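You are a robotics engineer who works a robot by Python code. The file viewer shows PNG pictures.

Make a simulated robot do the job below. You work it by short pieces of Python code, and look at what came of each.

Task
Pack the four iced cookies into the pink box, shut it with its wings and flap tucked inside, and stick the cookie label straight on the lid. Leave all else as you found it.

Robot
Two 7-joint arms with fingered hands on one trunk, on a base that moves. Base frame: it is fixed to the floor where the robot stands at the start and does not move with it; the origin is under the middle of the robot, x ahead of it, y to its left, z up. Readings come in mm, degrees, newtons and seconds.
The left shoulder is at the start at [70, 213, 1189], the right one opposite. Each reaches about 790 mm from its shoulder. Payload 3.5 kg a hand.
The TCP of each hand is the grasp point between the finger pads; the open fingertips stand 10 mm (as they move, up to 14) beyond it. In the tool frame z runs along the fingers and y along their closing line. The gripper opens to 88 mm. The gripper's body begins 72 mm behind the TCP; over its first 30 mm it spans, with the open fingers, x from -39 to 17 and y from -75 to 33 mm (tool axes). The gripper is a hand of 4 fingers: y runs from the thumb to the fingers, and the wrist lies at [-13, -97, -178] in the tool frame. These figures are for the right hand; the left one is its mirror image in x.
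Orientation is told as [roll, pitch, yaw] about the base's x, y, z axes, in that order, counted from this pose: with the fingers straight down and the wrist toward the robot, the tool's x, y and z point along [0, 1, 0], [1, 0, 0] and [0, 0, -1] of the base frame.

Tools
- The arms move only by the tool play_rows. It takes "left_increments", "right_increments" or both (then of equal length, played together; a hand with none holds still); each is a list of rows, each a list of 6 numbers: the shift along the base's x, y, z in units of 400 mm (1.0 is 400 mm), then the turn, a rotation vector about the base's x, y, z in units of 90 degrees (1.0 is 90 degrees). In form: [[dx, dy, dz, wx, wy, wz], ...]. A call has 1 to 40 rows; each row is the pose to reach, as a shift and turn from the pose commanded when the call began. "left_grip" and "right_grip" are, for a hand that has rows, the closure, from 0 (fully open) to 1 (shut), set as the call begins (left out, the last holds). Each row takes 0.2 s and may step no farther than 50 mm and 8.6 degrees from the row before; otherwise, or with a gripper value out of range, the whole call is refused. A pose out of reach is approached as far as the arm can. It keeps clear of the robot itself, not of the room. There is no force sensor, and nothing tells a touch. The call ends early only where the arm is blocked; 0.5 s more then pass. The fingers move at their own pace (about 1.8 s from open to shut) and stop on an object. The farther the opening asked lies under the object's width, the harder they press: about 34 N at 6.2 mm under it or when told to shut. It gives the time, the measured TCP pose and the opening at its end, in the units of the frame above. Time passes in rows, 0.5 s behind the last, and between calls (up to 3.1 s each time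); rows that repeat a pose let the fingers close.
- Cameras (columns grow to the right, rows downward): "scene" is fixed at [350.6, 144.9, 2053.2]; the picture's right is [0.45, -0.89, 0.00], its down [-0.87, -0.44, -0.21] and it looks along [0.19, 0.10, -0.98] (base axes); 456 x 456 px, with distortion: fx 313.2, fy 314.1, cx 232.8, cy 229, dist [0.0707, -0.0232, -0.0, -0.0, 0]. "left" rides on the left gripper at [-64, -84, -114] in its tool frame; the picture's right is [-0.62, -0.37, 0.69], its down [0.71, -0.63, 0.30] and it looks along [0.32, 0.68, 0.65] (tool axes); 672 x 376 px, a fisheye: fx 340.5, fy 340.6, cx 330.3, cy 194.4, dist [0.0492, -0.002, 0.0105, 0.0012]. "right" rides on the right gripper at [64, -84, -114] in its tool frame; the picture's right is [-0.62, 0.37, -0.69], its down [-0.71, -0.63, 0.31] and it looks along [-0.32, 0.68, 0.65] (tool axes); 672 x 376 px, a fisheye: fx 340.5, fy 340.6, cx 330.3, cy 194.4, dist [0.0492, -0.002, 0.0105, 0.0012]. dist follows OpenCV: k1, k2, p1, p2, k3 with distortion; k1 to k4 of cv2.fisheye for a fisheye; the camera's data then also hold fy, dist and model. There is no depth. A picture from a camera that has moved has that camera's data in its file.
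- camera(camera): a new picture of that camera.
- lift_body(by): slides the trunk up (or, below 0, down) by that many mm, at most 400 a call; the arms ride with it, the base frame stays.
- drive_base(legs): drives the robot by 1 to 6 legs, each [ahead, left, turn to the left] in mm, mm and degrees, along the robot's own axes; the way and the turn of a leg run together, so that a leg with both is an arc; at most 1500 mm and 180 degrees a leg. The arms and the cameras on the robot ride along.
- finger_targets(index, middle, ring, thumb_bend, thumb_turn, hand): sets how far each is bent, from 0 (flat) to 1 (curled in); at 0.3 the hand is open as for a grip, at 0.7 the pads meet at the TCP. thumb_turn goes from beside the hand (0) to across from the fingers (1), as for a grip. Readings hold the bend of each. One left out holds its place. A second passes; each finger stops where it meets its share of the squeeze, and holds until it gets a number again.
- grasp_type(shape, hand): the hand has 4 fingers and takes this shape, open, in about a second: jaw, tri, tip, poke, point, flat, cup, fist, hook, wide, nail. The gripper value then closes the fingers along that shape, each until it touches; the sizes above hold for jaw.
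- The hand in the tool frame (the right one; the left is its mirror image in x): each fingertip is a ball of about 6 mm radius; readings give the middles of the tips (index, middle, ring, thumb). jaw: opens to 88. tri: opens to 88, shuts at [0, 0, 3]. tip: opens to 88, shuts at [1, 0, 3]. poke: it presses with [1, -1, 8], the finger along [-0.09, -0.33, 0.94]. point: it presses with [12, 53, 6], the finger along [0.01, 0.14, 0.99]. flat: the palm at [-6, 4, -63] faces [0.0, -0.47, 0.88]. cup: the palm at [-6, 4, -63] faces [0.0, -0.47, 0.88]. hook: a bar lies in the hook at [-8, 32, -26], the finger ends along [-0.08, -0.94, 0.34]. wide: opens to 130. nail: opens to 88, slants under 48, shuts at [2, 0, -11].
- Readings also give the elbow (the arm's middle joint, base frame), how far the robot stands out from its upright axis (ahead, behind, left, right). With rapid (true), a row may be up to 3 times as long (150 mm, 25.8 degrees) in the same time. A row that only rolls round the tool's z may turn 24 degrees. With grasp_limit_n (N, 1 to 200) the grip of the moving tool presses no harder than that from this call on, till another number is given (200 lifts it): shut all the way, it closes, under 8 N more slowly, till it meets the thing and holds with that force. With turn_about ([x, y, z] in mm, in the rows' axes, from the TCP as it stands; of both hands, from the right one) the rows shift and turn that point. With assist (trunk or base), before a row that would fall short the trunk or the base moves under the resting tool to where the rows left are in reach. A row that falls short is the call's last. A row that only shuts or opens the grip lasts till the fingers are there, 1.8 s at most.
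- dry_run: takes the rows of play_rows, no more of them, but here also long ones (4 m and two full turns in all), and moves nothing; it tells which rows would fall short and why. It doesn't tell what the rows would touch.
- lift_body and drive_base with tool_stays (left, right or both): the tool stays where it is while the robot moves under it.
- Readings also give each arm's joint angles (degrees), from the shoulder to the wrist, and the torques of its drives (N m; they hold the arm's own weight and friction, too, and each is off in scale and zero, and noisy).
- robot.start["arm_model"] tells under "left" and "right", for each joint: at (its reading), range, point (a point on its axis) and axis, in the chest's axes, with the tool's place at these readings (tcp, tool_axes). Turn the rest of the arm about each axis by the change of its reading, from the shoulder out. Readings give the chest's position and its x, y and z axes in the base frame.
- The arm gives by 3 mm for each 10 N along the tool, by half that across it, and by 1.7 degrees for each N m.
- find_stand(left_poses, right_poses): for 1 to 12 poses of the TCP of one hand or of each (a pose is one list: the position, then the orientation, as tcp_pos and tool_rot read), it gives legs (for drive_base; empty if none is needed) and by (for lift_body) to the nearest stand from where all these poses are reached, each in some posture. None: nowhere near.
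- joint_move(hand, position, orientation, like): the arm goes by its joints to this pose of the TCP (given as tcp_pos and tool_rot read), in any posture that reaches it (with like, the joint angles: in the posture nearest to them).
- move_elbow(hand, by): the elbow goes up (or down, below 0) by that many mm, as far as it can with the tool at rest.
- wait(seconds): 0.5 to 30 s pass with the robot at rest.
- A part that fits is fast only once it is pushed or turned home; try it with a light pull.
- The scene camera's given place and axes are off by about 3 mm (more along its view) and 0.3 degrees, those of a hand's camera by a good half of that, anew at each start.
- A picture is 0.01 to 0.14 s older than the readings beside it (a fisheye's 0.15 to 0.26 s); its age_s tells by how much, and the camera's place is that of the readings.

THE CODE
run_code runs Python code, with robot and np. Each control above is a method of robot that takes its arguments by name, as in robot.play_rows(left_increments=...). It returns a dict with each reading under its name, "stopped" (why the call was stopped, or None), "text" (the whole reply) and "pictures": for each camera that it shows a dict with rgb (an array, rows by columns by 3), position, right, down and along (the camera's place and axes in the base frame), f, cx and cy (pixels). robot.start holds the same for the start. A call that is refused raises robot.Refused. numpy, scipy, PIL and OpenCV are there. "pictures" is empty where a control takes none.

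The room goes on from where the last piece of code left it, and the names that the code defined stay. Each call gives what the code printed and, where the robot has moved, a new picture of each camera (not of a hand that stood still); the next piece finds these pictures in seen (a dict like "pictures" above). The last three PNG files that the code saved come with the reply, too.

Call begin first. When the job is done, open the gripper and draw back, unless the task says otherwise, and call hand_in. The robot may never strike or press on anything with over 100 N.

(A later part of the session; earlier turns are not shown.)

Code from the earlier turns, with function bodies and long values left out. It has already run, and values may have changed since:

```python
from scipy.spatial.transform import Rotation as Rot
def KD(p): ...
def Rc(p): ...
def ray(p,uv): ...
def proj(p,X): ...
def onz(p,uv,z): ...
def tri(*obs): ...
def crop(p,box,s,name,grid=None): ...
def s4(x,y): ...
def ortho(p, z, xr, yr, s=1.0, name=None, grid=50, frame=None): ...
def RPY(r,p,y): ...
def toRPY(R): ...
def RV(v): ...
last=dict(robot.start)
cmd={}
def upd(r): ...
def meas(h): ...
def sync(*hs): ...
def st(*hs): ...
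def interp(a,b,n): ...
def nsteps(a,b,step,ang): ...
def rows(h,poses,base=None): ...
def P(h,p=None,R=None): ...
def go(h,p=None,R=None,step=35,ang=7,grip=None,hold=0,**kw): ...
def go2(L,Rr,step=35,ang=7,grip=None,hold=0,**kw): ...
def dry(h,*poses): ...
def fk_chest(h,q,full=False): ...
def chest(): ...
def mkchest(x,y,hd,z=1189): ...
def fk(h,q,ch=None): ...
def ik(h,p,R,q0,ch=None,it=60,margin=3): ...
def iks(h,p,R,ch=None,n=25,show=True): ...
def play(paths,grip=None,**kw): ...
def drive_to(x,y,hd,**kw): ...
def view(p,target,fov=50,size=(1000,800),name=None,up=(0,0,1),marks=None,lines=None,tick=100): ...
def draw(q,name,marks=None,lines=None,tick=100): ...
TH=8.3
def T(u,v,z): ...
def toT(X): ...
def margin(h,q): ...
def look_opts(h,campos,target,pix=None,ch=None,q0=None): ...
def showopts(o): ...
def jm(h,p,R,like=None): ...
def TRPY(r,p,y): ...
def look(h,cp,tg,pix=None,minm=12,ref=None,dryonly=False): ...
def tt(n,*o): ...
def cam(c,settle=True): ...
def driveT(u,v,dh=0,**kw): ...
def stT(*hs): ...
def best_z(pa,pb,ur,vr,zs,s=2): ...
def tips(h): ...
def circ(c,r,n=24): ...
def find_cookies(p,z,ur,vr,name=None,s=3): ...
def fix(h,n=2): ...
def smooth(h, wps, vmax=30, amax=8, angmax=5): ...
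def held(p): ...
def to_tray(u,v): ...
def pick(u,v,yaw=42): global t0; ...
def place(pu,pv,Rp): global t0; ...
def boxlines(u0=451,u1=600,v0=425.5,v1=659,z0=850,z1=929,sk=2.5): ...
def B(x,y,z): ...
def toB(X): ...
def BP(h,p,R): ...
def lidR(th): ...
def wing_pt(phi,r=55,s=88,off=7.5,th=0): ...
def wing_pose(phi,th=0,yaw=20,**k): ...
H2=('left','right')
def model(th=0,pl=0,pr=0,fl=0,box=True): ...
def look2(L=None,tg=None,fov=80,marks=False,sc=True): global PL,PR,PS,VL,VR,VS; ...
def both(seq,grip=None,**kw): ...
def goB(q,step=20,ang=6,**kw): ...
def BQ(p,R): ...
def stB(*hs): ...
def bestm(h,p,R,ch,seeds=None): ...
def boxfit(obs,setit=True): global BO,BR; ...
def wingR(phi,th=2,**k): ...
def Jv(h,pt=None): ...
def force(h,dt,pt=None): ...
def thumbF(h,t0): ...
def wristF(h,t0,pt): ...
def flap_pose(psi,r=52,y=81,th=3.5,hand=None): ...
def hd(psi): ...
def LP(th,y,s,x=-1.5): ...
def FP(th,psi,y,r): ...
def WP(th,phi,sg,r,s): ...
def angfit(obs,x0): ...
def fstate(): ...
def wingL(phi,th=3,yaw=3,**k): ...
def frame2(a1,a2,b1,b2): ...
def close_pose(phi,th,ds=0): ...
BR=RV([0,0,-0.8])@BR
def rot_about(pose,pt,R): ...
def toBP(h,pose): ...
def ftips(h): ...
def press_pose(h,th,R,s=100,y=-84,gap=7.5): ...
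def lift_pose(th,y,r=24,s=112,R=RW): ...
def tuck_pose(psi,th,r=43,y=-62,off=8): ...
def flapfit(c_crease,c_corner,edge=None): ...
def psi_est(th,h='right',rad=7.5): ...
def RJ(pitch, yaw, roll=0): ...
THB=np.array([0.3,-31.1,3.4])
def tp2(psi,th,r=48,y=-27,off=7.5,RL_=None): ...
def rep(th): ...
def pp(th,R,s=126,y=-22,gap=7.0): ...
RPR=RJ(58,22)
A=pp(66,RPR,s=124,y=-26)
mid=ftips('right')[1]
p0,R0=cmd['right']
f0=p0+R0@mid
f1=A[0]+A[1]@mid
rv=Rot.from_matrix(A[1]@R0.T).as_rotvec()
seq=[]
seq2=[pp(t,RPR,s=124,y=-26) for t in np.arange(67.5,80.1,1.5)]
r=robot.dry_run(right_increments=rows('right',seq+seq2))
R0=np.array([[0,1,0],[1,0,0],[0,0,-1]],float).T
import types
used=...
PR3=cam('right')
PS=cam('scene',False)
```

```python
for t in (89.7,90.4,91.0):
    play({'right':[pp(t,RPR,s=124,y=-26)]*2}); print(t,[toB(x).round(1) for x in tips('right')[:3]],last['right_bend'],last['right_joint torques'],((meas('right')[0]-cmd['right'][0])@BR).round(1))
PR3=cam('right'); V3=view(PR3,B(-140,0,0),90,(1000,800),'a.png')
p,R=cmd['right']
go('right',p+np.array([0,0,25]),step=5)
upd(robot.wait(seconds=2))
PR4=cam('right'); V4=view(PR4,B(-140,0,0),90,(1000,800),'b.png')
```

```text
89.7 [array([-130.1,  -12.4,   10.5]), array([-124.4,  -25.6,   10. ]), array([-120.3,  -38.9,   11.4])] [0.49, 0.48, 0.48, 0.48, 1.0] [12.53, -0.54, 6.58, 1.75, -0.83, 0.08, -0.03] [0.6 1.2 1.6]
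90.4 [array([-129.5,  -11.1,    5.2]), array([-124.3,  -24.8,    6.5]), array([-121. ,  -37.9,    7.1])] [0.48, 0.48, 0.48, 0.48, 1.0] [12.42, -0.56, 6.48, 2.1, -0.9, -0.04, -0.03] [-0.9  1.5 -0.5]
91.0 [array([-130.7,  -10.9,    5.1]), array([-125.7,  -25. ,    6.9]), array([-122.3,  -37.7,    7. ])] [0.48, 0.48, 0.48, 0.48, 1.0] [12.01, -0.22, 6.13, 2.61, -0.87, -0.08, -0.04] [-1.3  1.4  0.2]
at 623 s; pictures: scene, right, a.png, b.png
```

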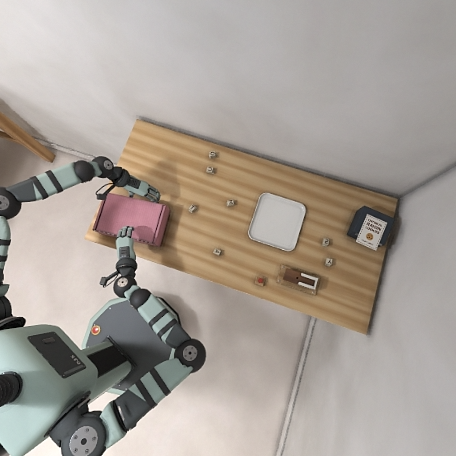

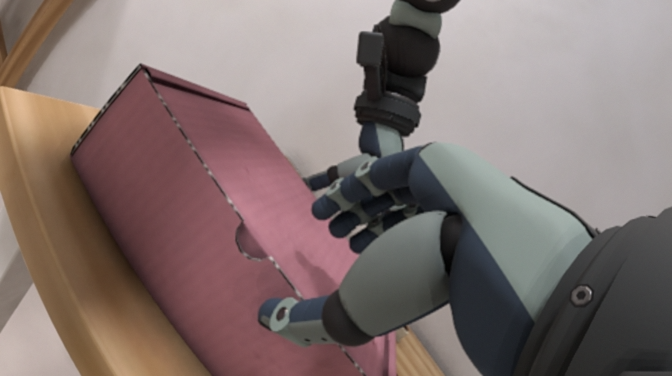

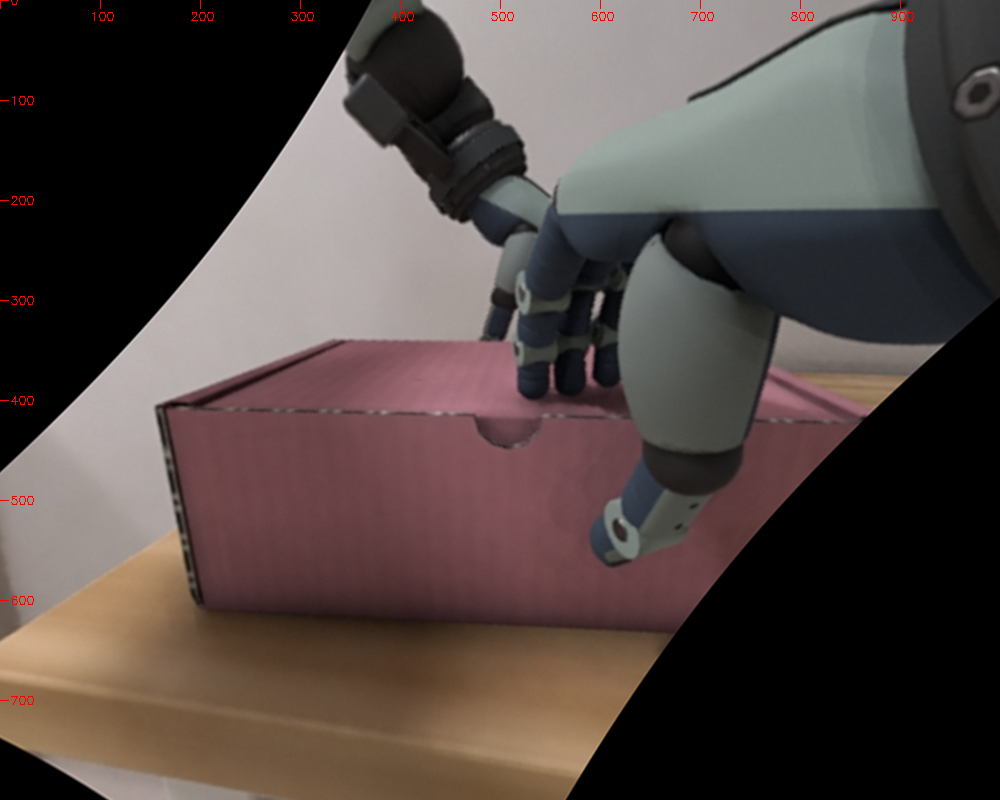

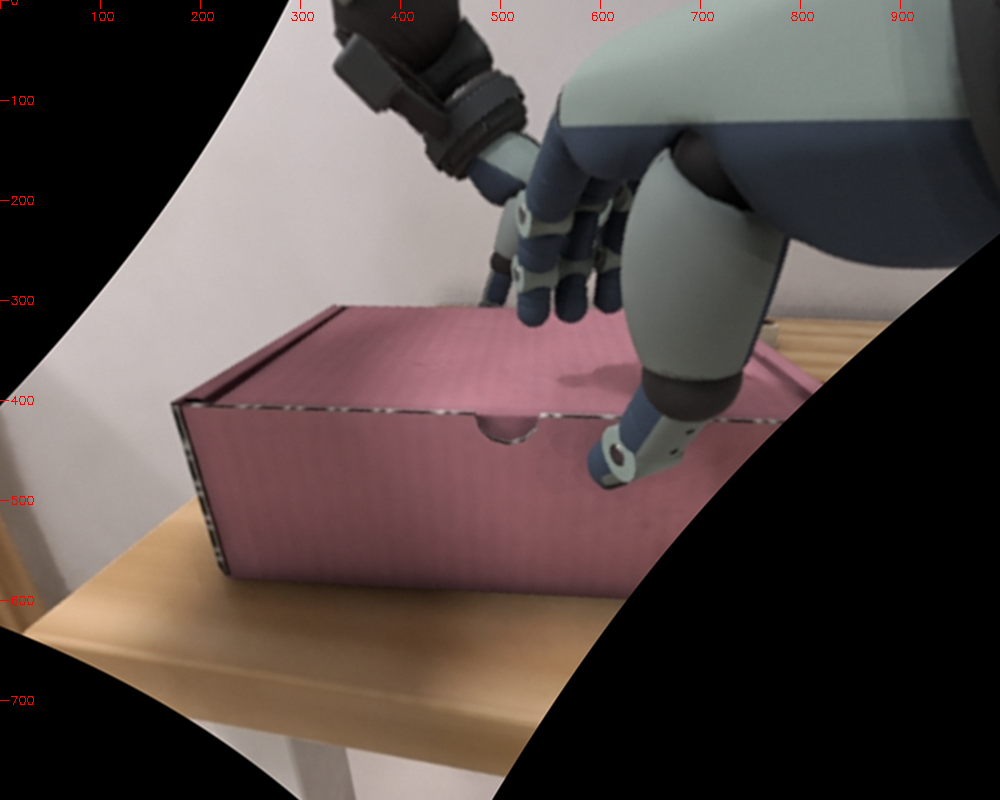

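```python
p,R=cmd['right']
go('right',p+BR@np.array([-10,-40,70]),step=20,grip=0,grasp_limit_n=200)
go('left',*BQ([26,-25,-16],(-6,0,-87)),step=8)
go('left',*BQ([28,-25,70],(-6,0,-87)),step=20)
go('left',*BQ([20,90,130],(-10,-10,-80)),step=30)
stB()
PR5=cam('right'); V5=view(PR5,B(-75,0,0),80,(1000,800),'b.png',lines=model(90,88,88,88)[:6])
PL5=cam('left',False); VL5=view(PL5,B(-75,0,0),90,(1000,800),'a.png',lines=model(90,88,88,88)[:6],up=(1,0,0))
PS=cam('scene',False); VS=view(PS,B(-75,0,0),24,(900,700),'c.png',up=(1,.146,0))
```

```text
left B [ 20.   89.3 128.9] [ -9.9 -10.1 -79.7] w 85.2 err [-0.  -0.7 -1.1] q [132.  57.  37.  72.  31. -56. -96.] tq [7.92, -6.49, 5.01, -2.2, -0.78, -0.4, 0.11]
right B [-164.2  -65.7   87.6] [  0.  -32.2  21.9] w 82.1 err [-1.2  1.6  0.4] q [ 84.  24.  91. 118.  24.  42. -78.] tq [13.17, 0.69, 7.44, 0.87, -1.24, 0.09, -0.04]
at 628 s; pictures: scene, right, left, b.png, a.png, c.png
```

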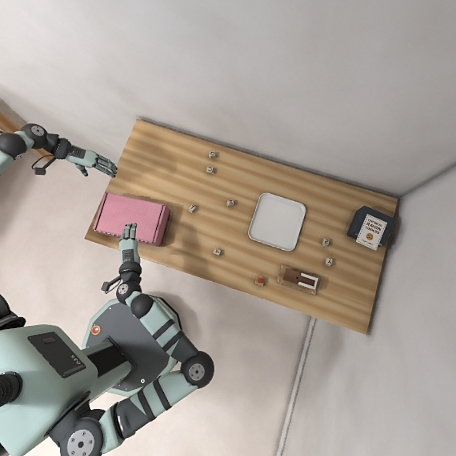

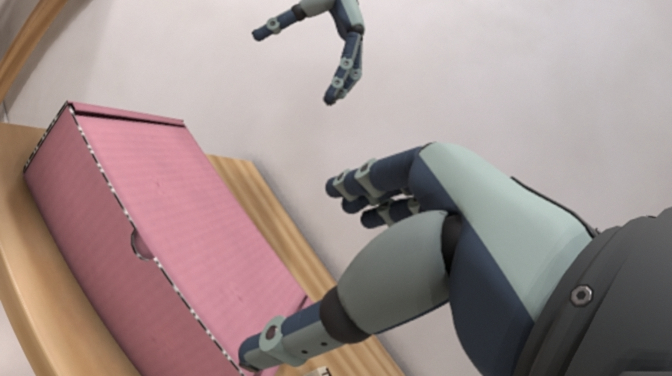

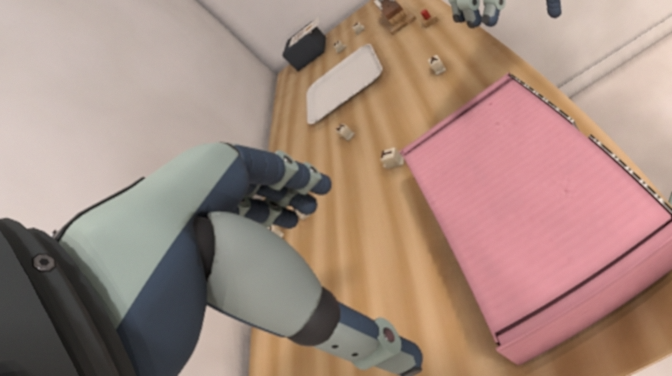

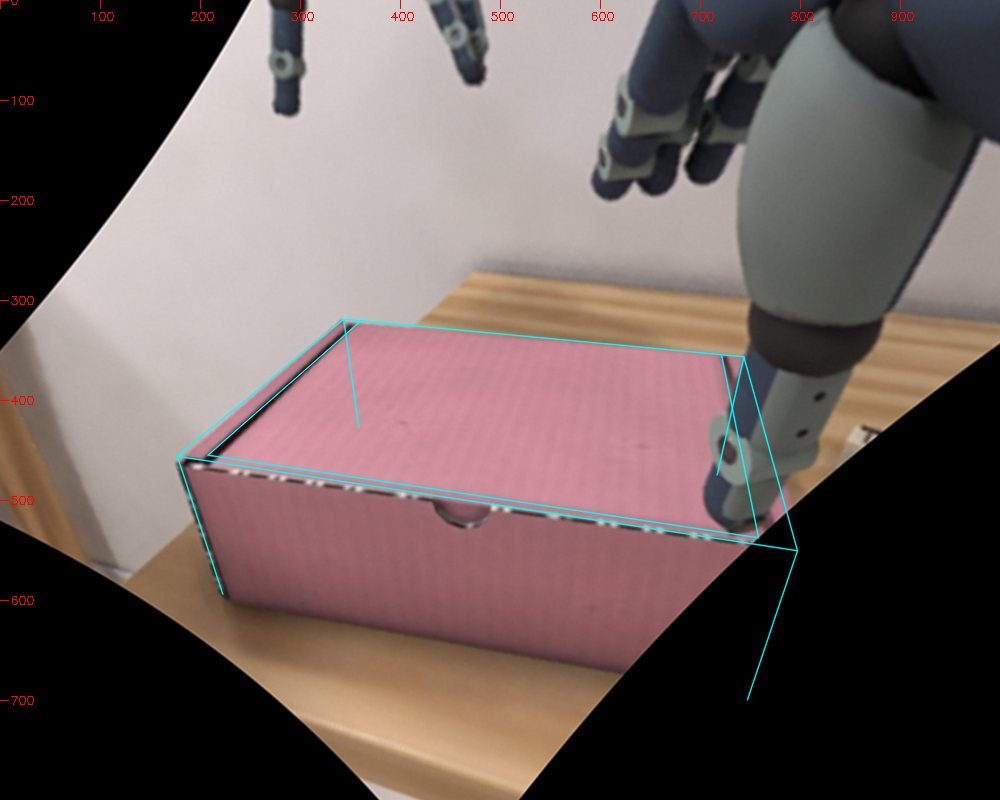

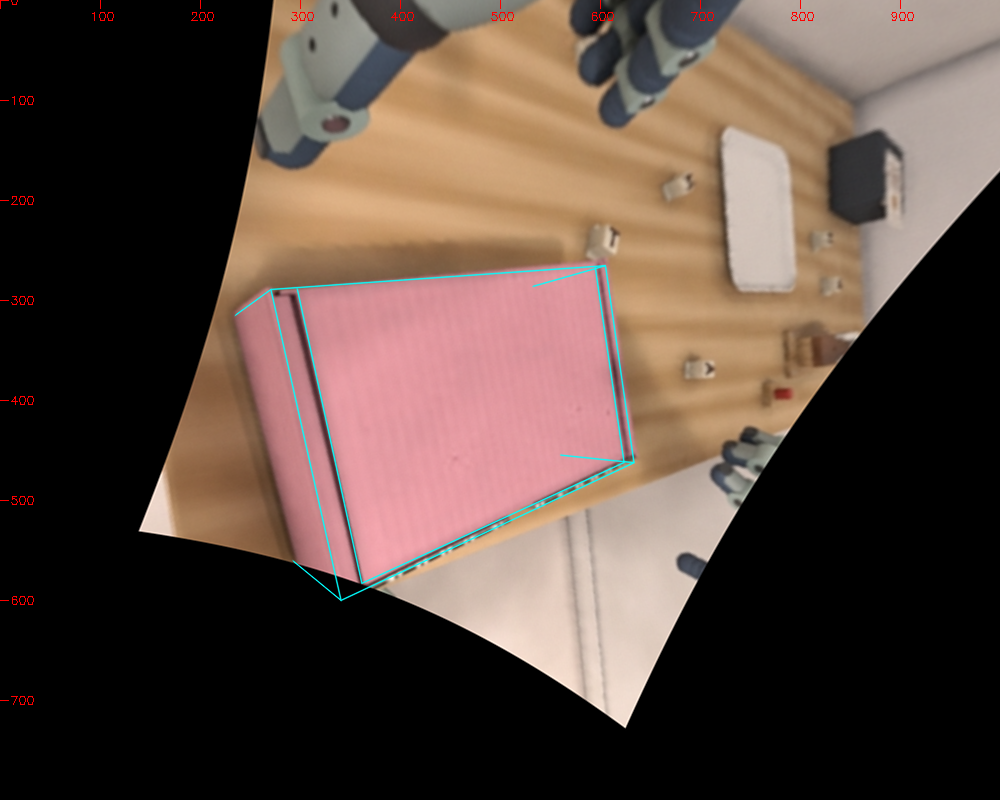

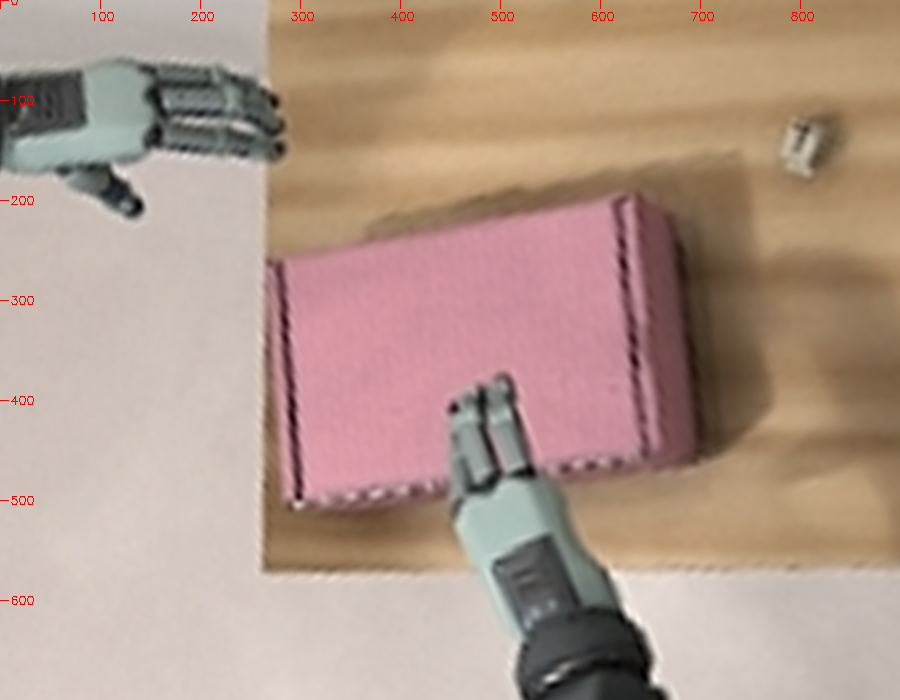

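```python
PS=cam('scene',False); VS=view(PS,[790,-200,917],12,(900,800),'c.png',up=(1,0,0))
stT(); print(last['stands out'])
for (u,v,dh,z) in [(60,60,0,1172),(60,100,-20,1172),(60,0,-10,1172),(0,0,-10,1172),(60,60,-10,1080),(100,120,-30,1172)]:
    b=T(u,v,0); ch=mkchest(b[0],b[1],TH+dh,z)
    print((u,v,dh,z))
    for nm,R in [('norm30',RJ(30,0)),('flip0',RJ(0,0,180)),('flip15',RJ(15,0,180))]:
        o=iks('right',[738,-201,917],R,ch,n=14,show=False)
        o=[x for x in o if toT(x[2])[1]>-335]
        if o:
            m,q,el=max(o,key=lambda x:x[0]); print('   ',nm,round(m),q.round(),'elbT',toT(el).round())
        else: print('   ',nm,None)
```

```text
left T [ 610.6  643.7 1057.8] [-10.  -10.  -75.4] w 85.2 err [ 0.1 -0.9 -1.2] q [132.  57.  36.  72.  31. -56. -96.] elbT [ 348.  866. 1272.]
right T [ 438.5  475.5 1016.5] [ -0.  -32.2  26.2] w 82.1 err [-1.3  1.6  0.3] q [ 84.  24.  91. 118.  24.  42. -78.] elbT [ 156.  128. 1144.]
[606.0, 265.0, 542.0, 356.0]
(60, 60, 0, 1172)
    norm30 30 [ 99.  10. -19.  86. -21.  85.  -3.] elbT [ 420. -211. 1192.]
    flip0 7 [ 109.   -7.  -33.   94.  -22.   35. -165.] elbT [ 416. -134. 1248.]
    flip15 26 [116.  40.  28.  88.  25.  11. 146.] elbT [ 352. -332. 1253.]
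(60, 100, -20, 1172)
    norm30 39 [ 65.  26.  71.  53. -45.  18. -93.] elbT [ 250. -306. 1047.]
    flip0 51 [ 85.  28.  70.  67.  21.  20. 112.] elbT [ 270. -323. 1141.]
    flip15 42 [ 89.  20.  74.  53.  42.   6. 114.] elbT [ 298. -291. 1161.]
(60, 0, -10, 1172)
    norm30 34 [ 94.  11.   5.  77. -48.  73. -51.] elbT [ 370. -324. 1164.]
    flip0 6 [ 113.  -14.  -10.   88.   -4.   27. -166.] elbT [ 375. -205. 1259.]
    flip15 7 [ 116.  -15.  -15.   82.  -12.    4. -165.] elbT [ 371. -201. 1272.]
(0, 0, -10, 1172)
    norm30 34 [ 88.  11.  16.  59. -30.  61. -41.] elbT [ 310. -319. 1137.]
    flip0 7 [ 105.  -12.  -11.   68.   -3.   15. -165.] elbT [ 324. -215. 1222.]
    flip15 39 [ 90.  17.  73.  51.  45.  11. 123.] elbT [ 307. -332. 1163.]
(60, 60, -10, 1080)
    norm30 32 [108.  25.   8.  86. -52.  59. -61.] elbT [ 333. -325. 1137.]
    flip0 25 [120.  30.  32.  91.  19.  20. 147.] elbT [ 306. -334. 1192.]
code5:29: RuntimeWarning: divide by zero encountered in scalar divide
  dq*=min(1,25/np.abs(dq).max()); q=np.clip(q+dq,lo,hi)
    flip15 29 [118.  29.  43.  80.  37.   0. 143.] elbT [ 313. -327. 1189.]
(100, 120, -30, 1172)
    norm30 42 [ 63.  19.  77.  50. -41.  10. -97.] elbT [ 241. -283. 1035.]
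    flip0 43 [ 83.  20.  74.  64.  21.  17. 107.] elbT [ 263. -305. 1132.]
    flip15 34 [ 88.  11.  76.  50.  42.   4. 109.] elbT [ 295. -271. 1157.]
at 628 s; pictures: c.png
```

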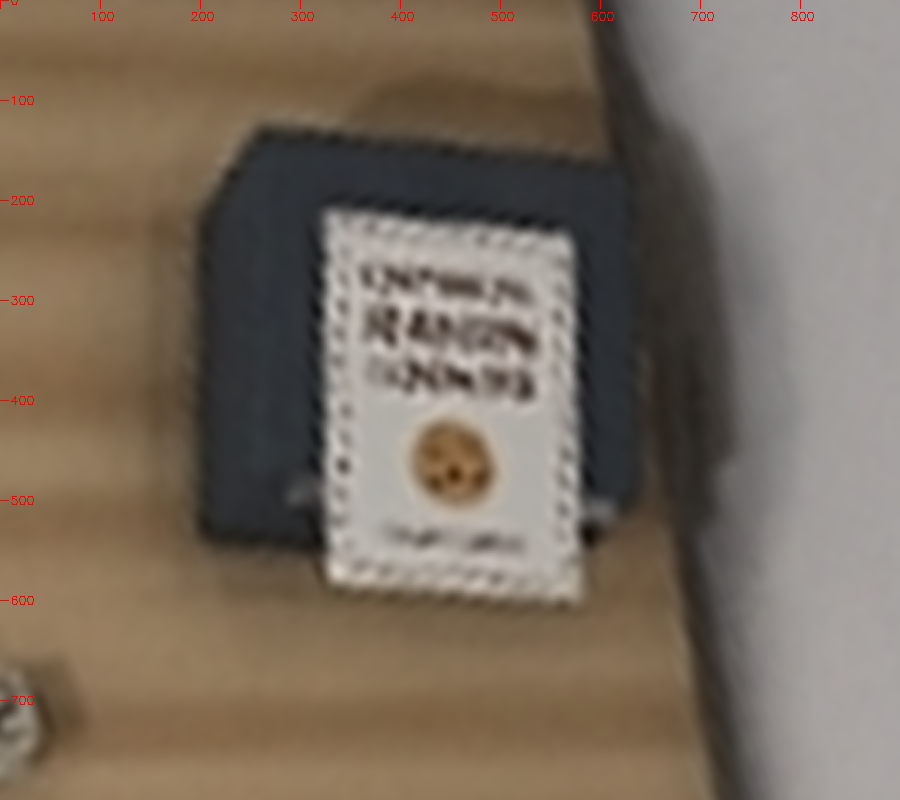

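```python
p,R=cmd['right']; go('right',p+np.array([0,0,40]),step=20)
driveT(50,140,-21)
stT(); print(last['stands out'])
```

```text
base [25.7, 143.0, -12.8]
baseT [ 46.1 137.8] -21.1
left T [ 682.9  276.8 1058. ] [ -9.9 -10.  -71.4] w 85.2 err [0. 0. 0.] q [133.  57.  36.  72.  31. -57. -96.] elbT [ 406.  484. 1273.]
right T [ 523.6   97.3 1056.7] [  0.1 -32.2  30.3] w 82.1 err [0. 0. 0.] q [ 90.  23.  96. 118.  35.  39. -68.] elbT [ 266. -267. 1172.]
[606.0, 265.0, 541.0, 357.0]
at 632 s; pictures: scene, right, left
```

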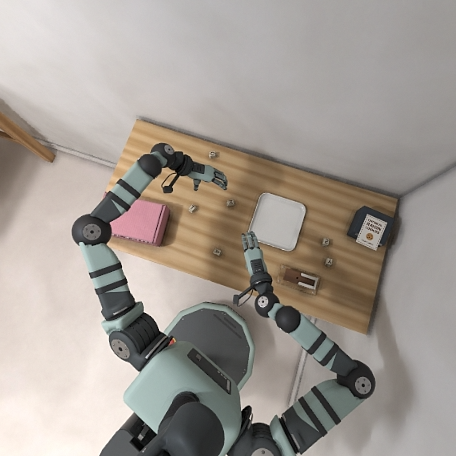

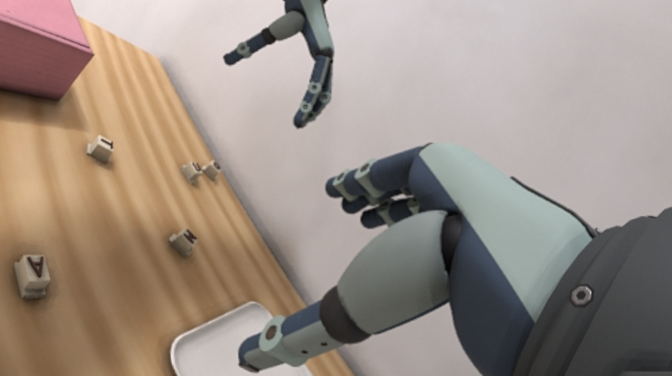

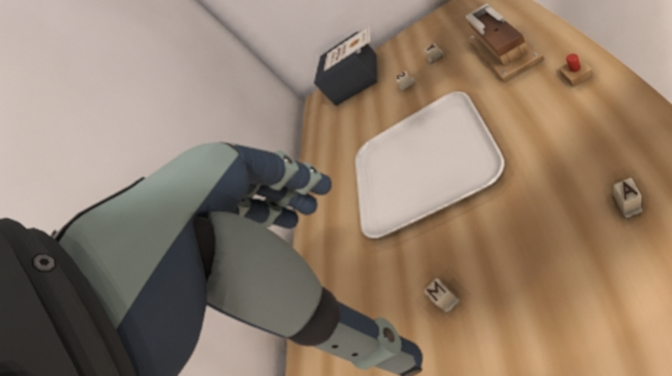

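```python
LC=np.array([775,-201,917.])
def lookpose(R,d=(10,25,115),c=None): return (LC if c is None else np.array(c,float))-R@np.array(d,float),R
q1=lookpose(RJ(55,10)); print(q1[0],toT(q1[0]))
go('right',T(590,-80,1060),RJ(56,22),step=35); stT('right')
go('right',*q1,step=30); stT('right')
LP1=cam('right'); LV1=view(LP1,LC,50,(1000,800),'a.png')
```

```text
[ 691.6 -225.9  996.9] [ 651.8 -323.3  996.9]
right T [ 588.8  -78.8 1058.4] [ -0.  -34.1  13.6] w 82.1 err [-1.2  1.2 -1.6] q [ 88.  41.  95. 110.  27.  33. -77.] elbT [ 203. -332. 1165.]
right T [ 652.6 -323.7  995.8] [ -0.1 -34.9   1.8] w 82.1 err [ 0.8 -0.4 -1.1] q [ 83.  46.  89.  73.  11.   5. -92.] elbT [ 179. -343. 1140.]
at 636 s; pictures: scene, right, a.png
```

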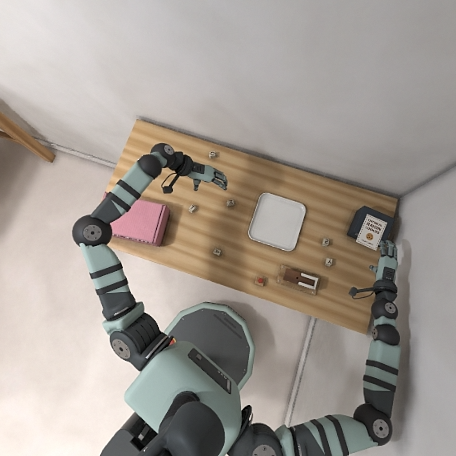

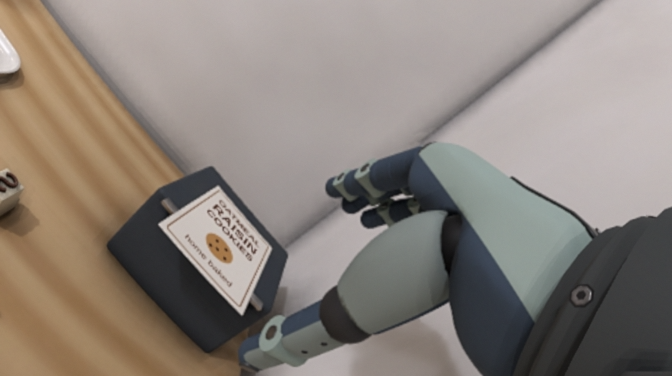

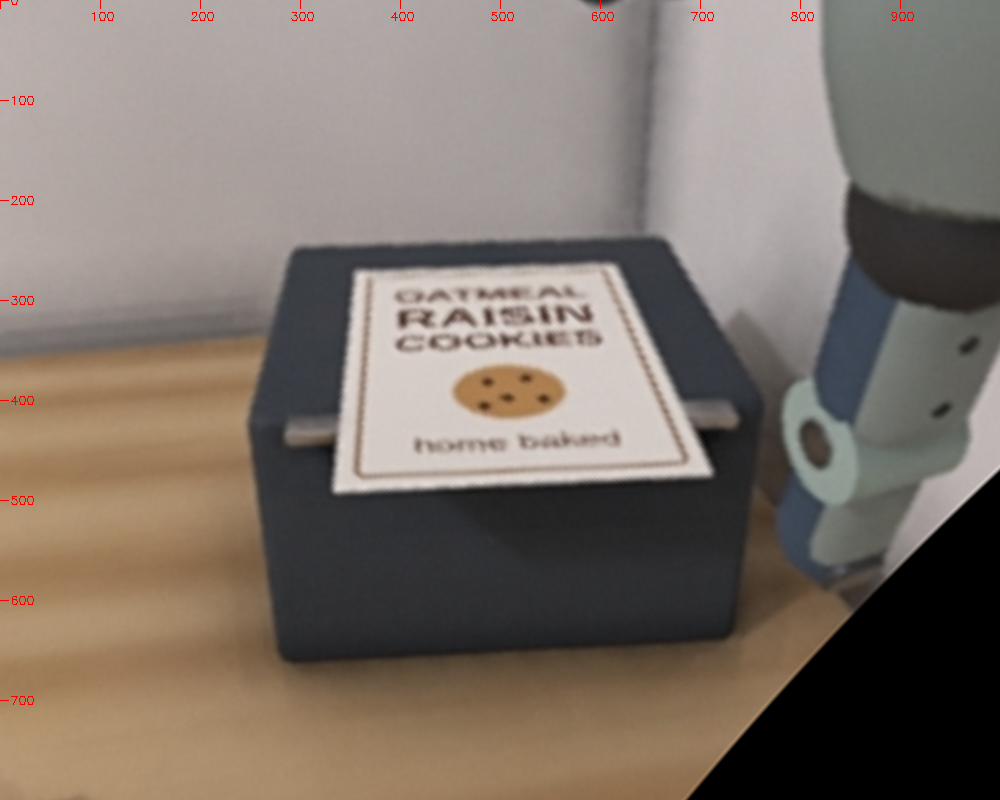

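```python
print([toT(onz(PS,uv,0)).round() for uv in [(313,322),(290,455),(308,322),(284,455)]])
upd(robot.move_elbow(hand='right',by=-70)); sync('right'); stT('right')
q2=lookpose(RJ(32,-28),d=(15,22,120),c=(760,-201,917)); print(toT(q2[0]))
go('right',q2[0]+[0,0,30],RJ(40,-20),step=30,ang=5); stT('right')
go('right',*q2,step=20,ang=5); stT('right')
LP2=cam('right'); LV2=view(LP2,LC,50,(1000,800),'a.png'); print(toT(LP2['position']))
```

```text
[array([ 385., -430.,    0.]), array([-346., -487.,    0.]), array([ 375., -400.,    0.]), array([-357., -455.,    0.])]
right T [ 652.4 -323.4  995.5] [ -0.1 -34.9   1.8] w 82.1 err [0. 0. 0.] q [  62.   40.  130.   71.   28.   11. -115.] elbT [ 179. -328. 1069.]
[ 622.7 -253.5  961.9]
right T [ 621.5 -255.3  992. ] [ -0.  -49.8 -28.4] w 82.1 err [-1.3 -1.7  0.1] q [  56.   34.  103.   95.  -44.   54. -136.] elbT [ 187. -294. 1025.]
right T [ 621.9 -252.5  961.9] [ -0.2 -57.9 -36.4] w 82.1 err [-0.9  1.  -0. ] q [  54.   24.   94.   80.  -71.   48. -148.] elbT [ 218. -252.  999.]
[ 546.7 -118.4  952.2]
at 641 s; pictures: scene, right, a.png
```

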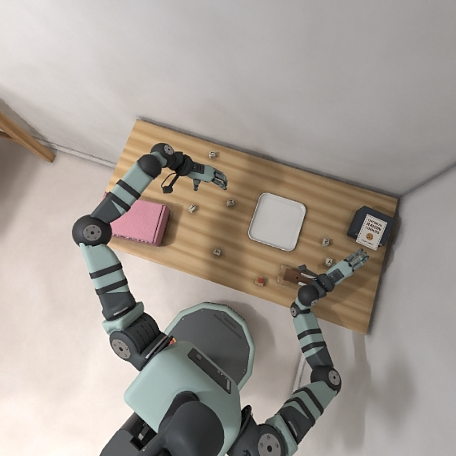

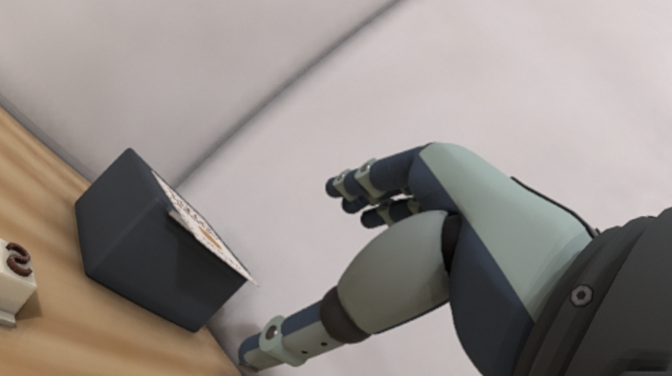

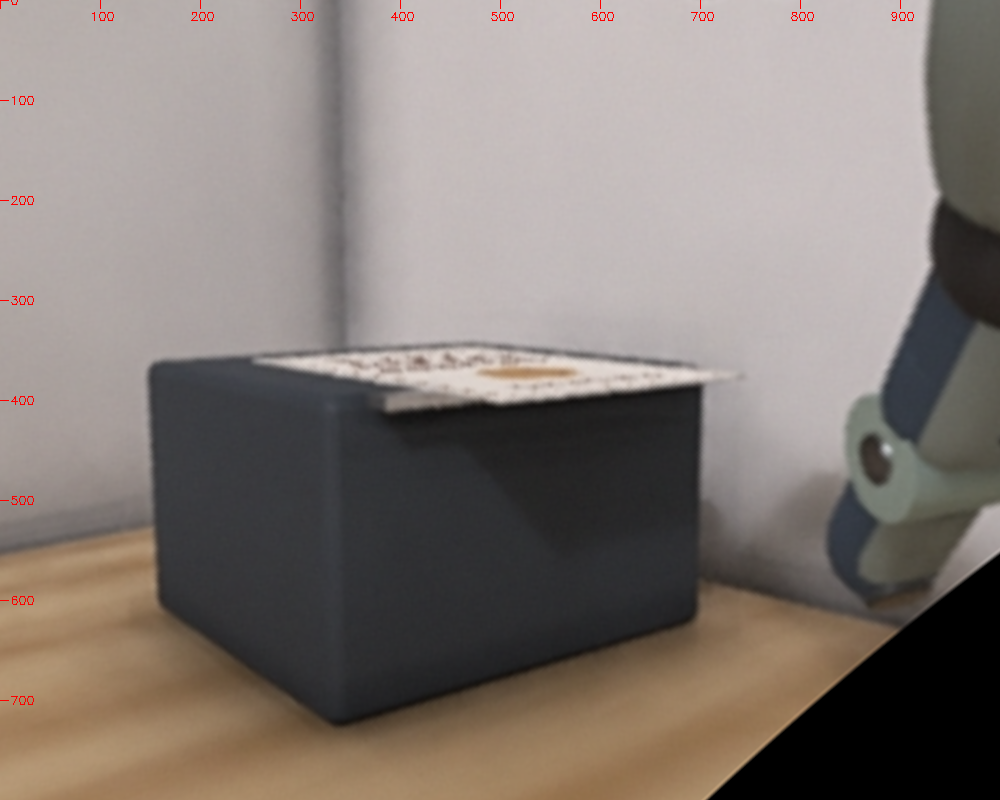

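```python
c1=dict(FL=(355,269),FR=(617,263),NR=(714,475),NL=(333,493)); c2=dict(FL=(250,359),FR=(467,347),NR=(746,377),NL=(497,405)); cs=dict(FL=(323,207),FR=(571,233),NR=(583,603),NL=(328,587))
for k in c1:
    print(k,tri((LV1,c1[k]),(LV2,c2[k])),tri((LV1,c1[k]),(LV2,c2[k]),(VS,cs[k])),onz(LV1,c1[k],918).round(1),onz(VS,cs[k],918).round(1))
print('bar L',tri((LV1,(285,435)),(LV2,(386,398))),'bar R',onz(LV1,(738,419),918).round(1))
print('disp bottom FL',tri((LV1,(282,662)),(LV2,(340,726))),'FR',tri((LV1,(733,638)),(LV2,(697,620))))
print('disp top FL',tri((LV1,(252,420)),(LV2,(335,398))))
```

```text
FL (array([ 842.7, -163.3,  924.6]), [0.0, 0.0]) (array([ 843.7, -161.8,  924.1]), [1.4, 1.8, 3.1]) [ 859.4 -162.   918. ] [ 846.6 -160.2  918. ]
FR (array([ 845.1, -240.3,  923.9]), [0.4, 0.4]) (array([ 844.5, -238.6,  923.9]), [1.8, 1.0, 2.6]) [ 859.  -243.1  918. ] [ 847.6 -238.   918. ]
NR (array([ 728.8, -241.2,  924. ]), [0.4, 0.4]) (array([ 728.1, -239.8,  924.2]), [1.3, 0.3, 1.5]) [ 737.3 -244.   918. ] [ 730.5 -240.5  918. ]
NL (array([ 727.5, -164.7,  923.6]), [0.2, 0.2]) (array([ 726.6, -163.4,  923.6]), [1.5, 0.5, 1.9]) [ 735.7 -163.8  918. ] [ 728.2 -163.   918. ]
bar L (array([ 750.6, -152.9,  923.6]), [0.1, 0.1]) bar R [ 760.4 -255.3  918. ]
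disp bottom FL (array([ 758.9, -144.5,  851.3]), [0.5, 0.5]) FR (array([ 762. , -261.8,  850. ]), [0.2, 0.2])
disp top FL (array([ 757.9, -144.8,  923.5]), [0.1, 0.1])
at 641 s; pictures: none, as the robot has not moved
```

```python
go('right',T(600,-150,1060),RJ(35,0),step=30,ang=6); stT('right')
qa=np.array(last['right_joint angles'])
RF=RJ(0,0.7,180)
pm=T(610,-200,1020)
o=iks('right',pm,RJ(5,5,180),n=20,show=False)
for m,q,el in o: print(round(m),q.round(),toT(el).round())
qb=min([x for x in o if x[1][6]>0],key=lambda x:np.abs(x[1][:4]-qa[:4]).sum())[1]
print('qb',qb.round())
for k in np.linspace(0,1,9):
    p,R,pts=fk('right',qa+(qb-qa)*k)[:3]
    print(toT(p).round(),'cam',toT(p+R@np.array([64,-84,-114])).round(),'wrist',toT(p+R@np.array([-13,-97,-178])).round(),'elb',toT(pts[3]).round())
```

```text
right T [ 599.3 -150.9 1060.7] [ -0.1 -55.2  -8.2] w 82.1 err [-0.7 -0.9  0.7] q [  63.   40.  100.  112.  -33.   50. -129.] elbT [ 176. -322. 1056.]
22 [ 81.  36. 110.  96.  62.  34. 116.] [ 217. -316. 1133.]
31 [ 94.  37.  89.  97.  53.  27. 124.] [ 214. -320. 1183.]
34 [ 98.  37.  84.  98.  50.  26. 126.] [ 214. -318. 1196.]
37 [112.  33.  61.  99.  38.  20. 135.] [ 217. -302. 1251.]
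31 [119.  29.  50. 100.  31.  17. 141.] [ 220. -285. 1280.]
28 [122.  26.  45. 100.  28.  16. 144.] [ 222. -275. 1292.]
27 [124.  25.  42. 100.  25.  15. 145.] [ 224. -269. 1300.]
23 [127.  21.  35. 101.  20.  14. 149.] [ 228. -252. 1316.]
18 [130.  15.  27. 101.  14.  13. 154.] [ 233. -229. 1332.]
3 [136.  -2.   7. 101.  -6.  12. 169.] [ 252. -150. 1356.]
qb [ 81.  36. 110.  96.  62.  34. 116.]
[ 596. -149. 1062.] cam [ 466.  -66. 1058.] wrist [ 395. -133. 1084.] elb [ 180. -320. 1058.]
[ 609. -123. 1064.] cam [ 472.  -54. 1089.] wrist [ 407. -132. 1088.] elb [ 186. -320. 1066.]
[ 617. -105. 1065.] cam [ 480.  -58. 1119.] wrist [ 418. -133. 1092.] elb [ 191. -320. 1075.]
[ 624.  -97. 1064.] cam [ 492.  -75. 1144.] wrist [ 427. -135. 1096.] elb [ 196. -319. 1084.]
[ 629. -100. 1062.] cam [ 508. -105. 1159.] wrist [ 434. -140. 1101.] elb [ 201. -319. 1094.]
[ 633. -113. 1056.] cam [ 523. -143. 1162.] wrist [ 439. -147. 1107.] elb [ 206. -319. 1103.]
[ 633. -135. 1047.] cam [ 531. -185. 1152.] wrist [ 442. -156. 1114.] elb [ 210. -318. 1113.]
[ 626. -165. 1034.] cam [ 524. -226. 1134.] wrist [ 443. -166. 1122.] elb [ 213. -317. 1123.]
[ 610. -200. 1020.] cam [ 500. -258. 1114.] wrist [ 442. -177. 1132.] elb [ 217. -316. 1133.]
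at 643 s; pictures: scene, right
```

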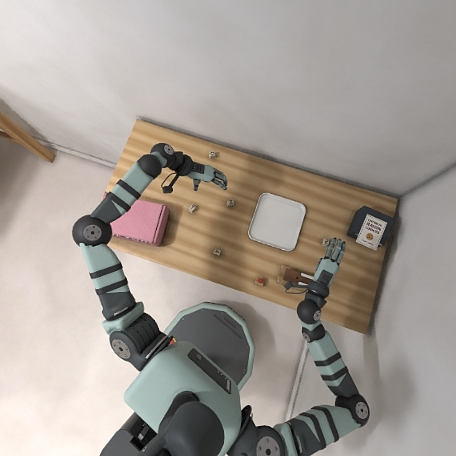

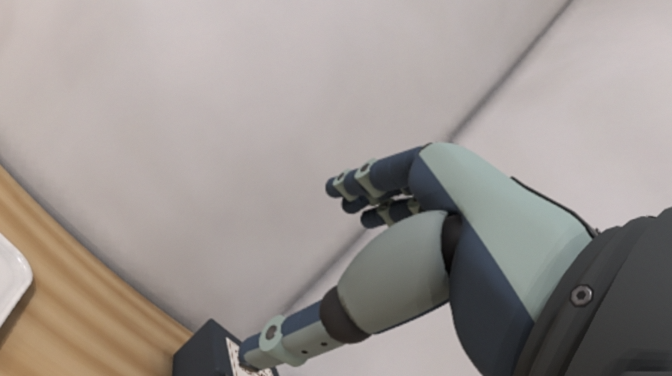

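```python
qb=np.array([98,37,84,98,50,26,126.])
pa,Ra=fk('right',qa)[:2]; dp=cmd['right'][0]-pa
seq=[]
for k in np.linspace(0,1,39)[1:]:
    p,R=fk('right',qa+(qb-qa)*k)[:2]; seq.append((p+dp*(1-k),R))
r=robot.dry_run(right_increments=rows('right',seq)); print(r['text'][:300])
if r['text'].startswith('every row'):
    play({'right':seq}); stT('right'); print(last['stands out'])
```

```text
every row is in reach
right fingertips at the last pose, as now bent (base frame): [[633.0, -110.0, 978.0], [631.0, -96.0, 976.0], [628.0, -83.0, 976.0], [638.0, -105.0, 1076.0]]
right T [ 610.5 -194.7 1026.4] [ -4.6  85.8 172.4] w 82.1 err [-0.6  1.2  0.9] q [ 74.  34. 121.  96.  68.  38. 113.] elbT [ 220. -308. 1109.]
[662.0, 265.0, 541.0, 434.0]
at 651 s; pictures: scene, right
```

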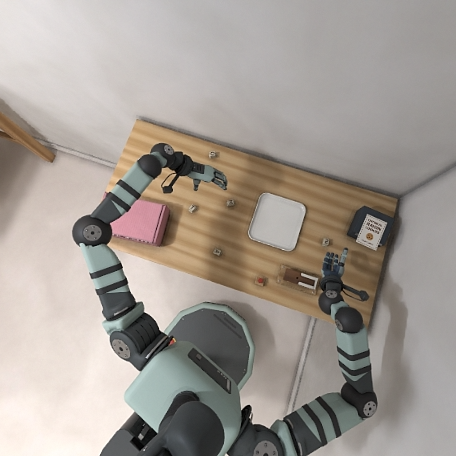

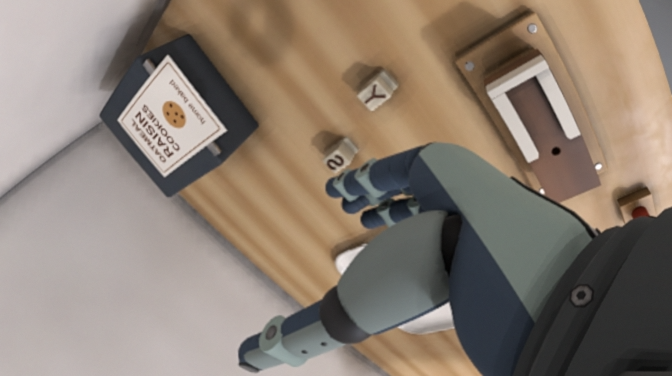

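```python
go('right',[680,-203,960],RF,step=25,grip=0.62); stT('right')
go('right',[690,-203,925],RF,step=12); fix('right'); stT('right')
print(meas('right')[0],last['right_fingertips'])
Rl=RV([0,0,-8])@cmd['left'][1]
tl=T(650,30,1010)
dry('left',(tl,Rl))
go('left',tl,Rl,step=35); stT('left')
PL=cam('left'); PR=cam('right',False)
LAB=np.array([[843.5,-163,924],[844.5,-240,924],[728.6,-241,924],[727.5,-164.3,924],[843.5,-163,924]])
VL=view(PL,[730,-200,924],30,(1000,700),'a.png',lines=[LAB],marks=tips('right'))
VR=view(PR,[740,-202,924],60,(1000,800),'b.png',lines=[LAB],marks=tips('right'))
```

```text
right T [ 644.6 -299.9  961.6] [-21.   89.6 151.4] w 35.1 err [ 1.  -0.9  1.6] q [ 68.  40. 115.  80.  40.  30.  89.] elbT [ 192. -321. 1082.]
right T [ 653.  -300.1  925.1] [-21.1  89.6 151.5] w 34.6 err [-0.5  0.4  0.1] q [ 65.  37. 112.  75.  33.  28.  85.] elbT [ 194. -319. 1068.]
[ 689.5 -202.7  925.1] [[4.3, 22.6, 2.9], [-8.8, 21.9, 2.7], [-22.5, 23.1, 0.0], [-0.4, -22.2, 1.6]]
every row is in reach
left fingertips at the last pose, as now bent (base frame): [[648.0, 76.0, 1018.0], [662.0, 80.0, 1015.0], [675.0, 85.0, 1015.0], [622.0, 171.0, 1001.0]]
left T [ 649.7   31.3 1010.9] [-10.1 -10.  -79.3] w 85.2 err [-0.3  1.3  0.9] q [114.  33.  52.  75.  16. -39. -76.] elbT [ 465.  361. 1256.]
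at 660 s; pictures: scene, right, left, a.png, b.png
```

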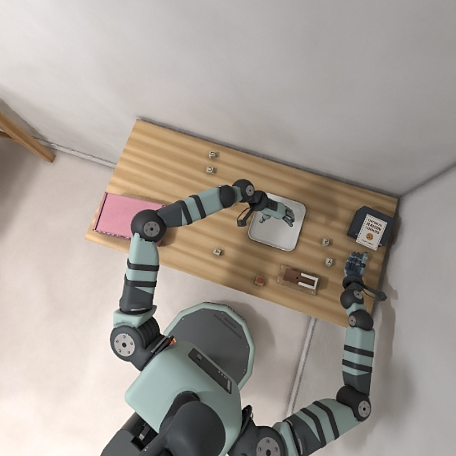

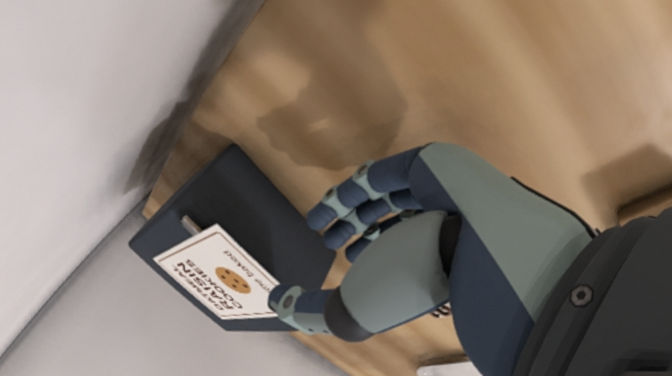

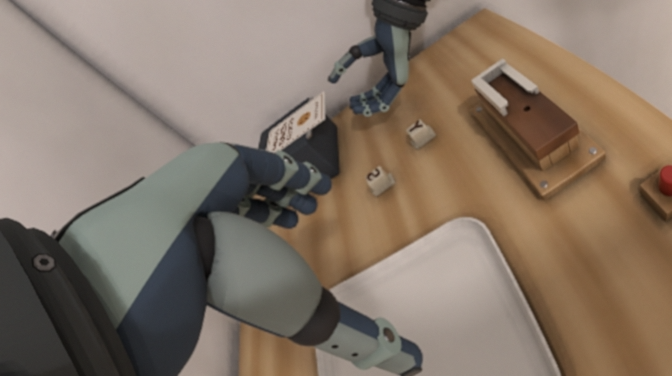

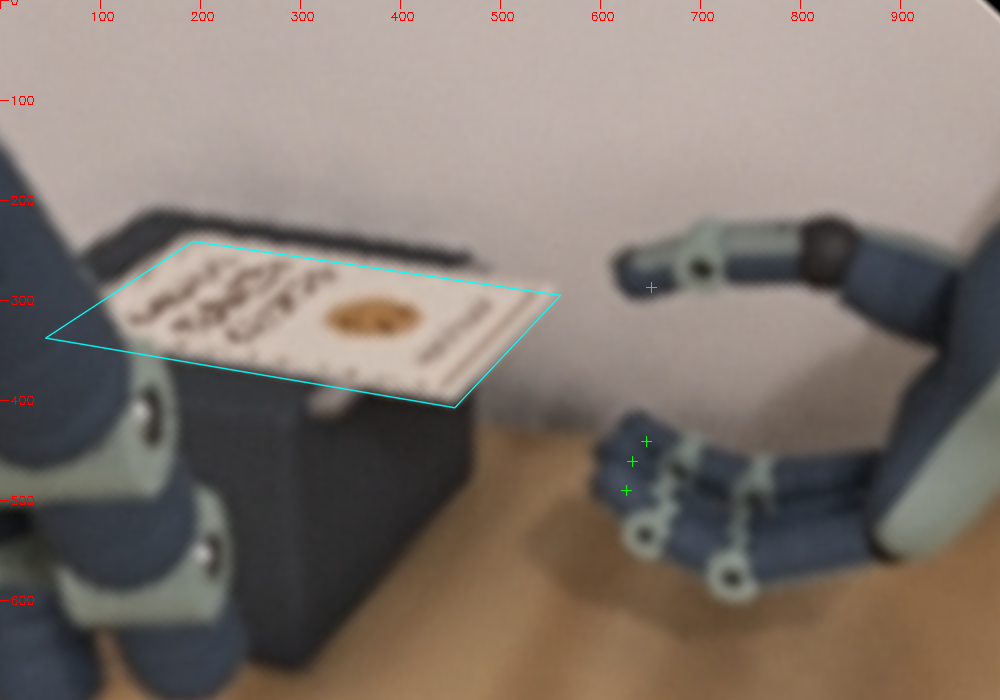

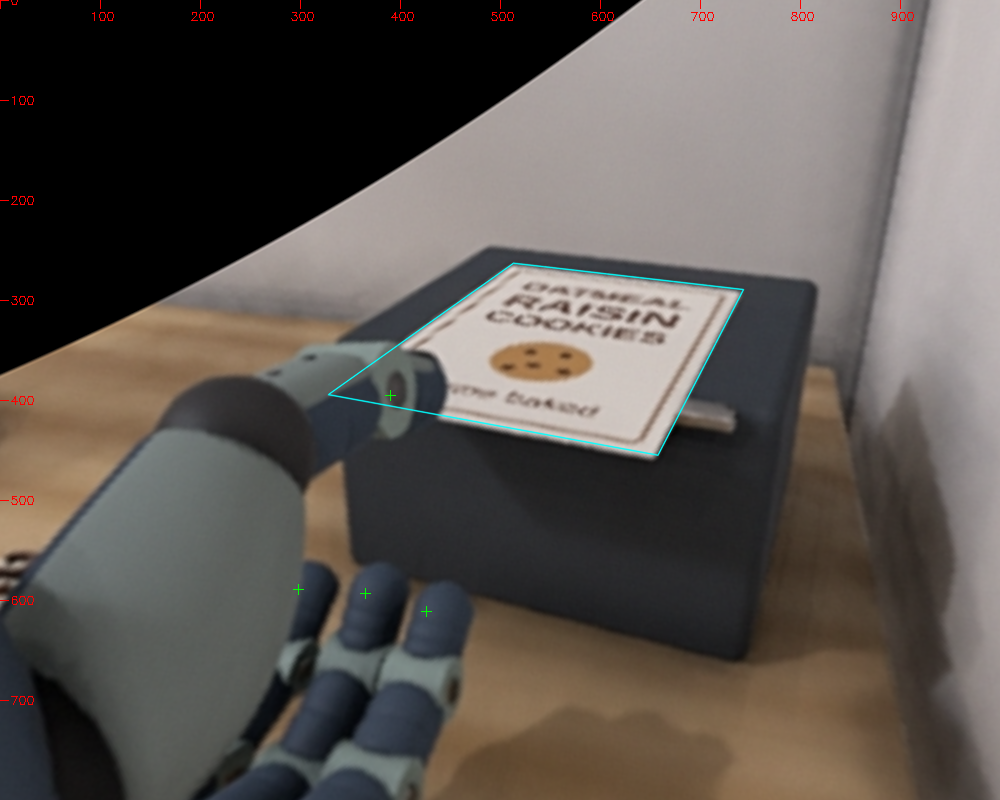

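```python
go('right',[712,-203,923.5],RF,step=8,grip=0.78,hold=2)
go('right',[736,-203,923.5],RF,step=5); fix('right')
print(meas('right')[0],tips('right').round(1))
PL=cam('left'); PR=cam('right',False)
VL=view(PL,[745,-200,924],24,(1000,700),'a.png',marks=tips('right'))
VR=view(PR,[750,-202,924],55,(1000,800),'b.png',lines=[LAB],marks=tips('right'))
```

```text
[ 736.1 -202.5  922.7] [[ 740.1 -207.2  906.5]
 [ 740.2 -192.9  907.1]
 [ 736.2 -179.9  906.4]
 [ 739.4 -202.4  938.8]]
at 665 s; pictures: scene, right, a.png, b.png
```

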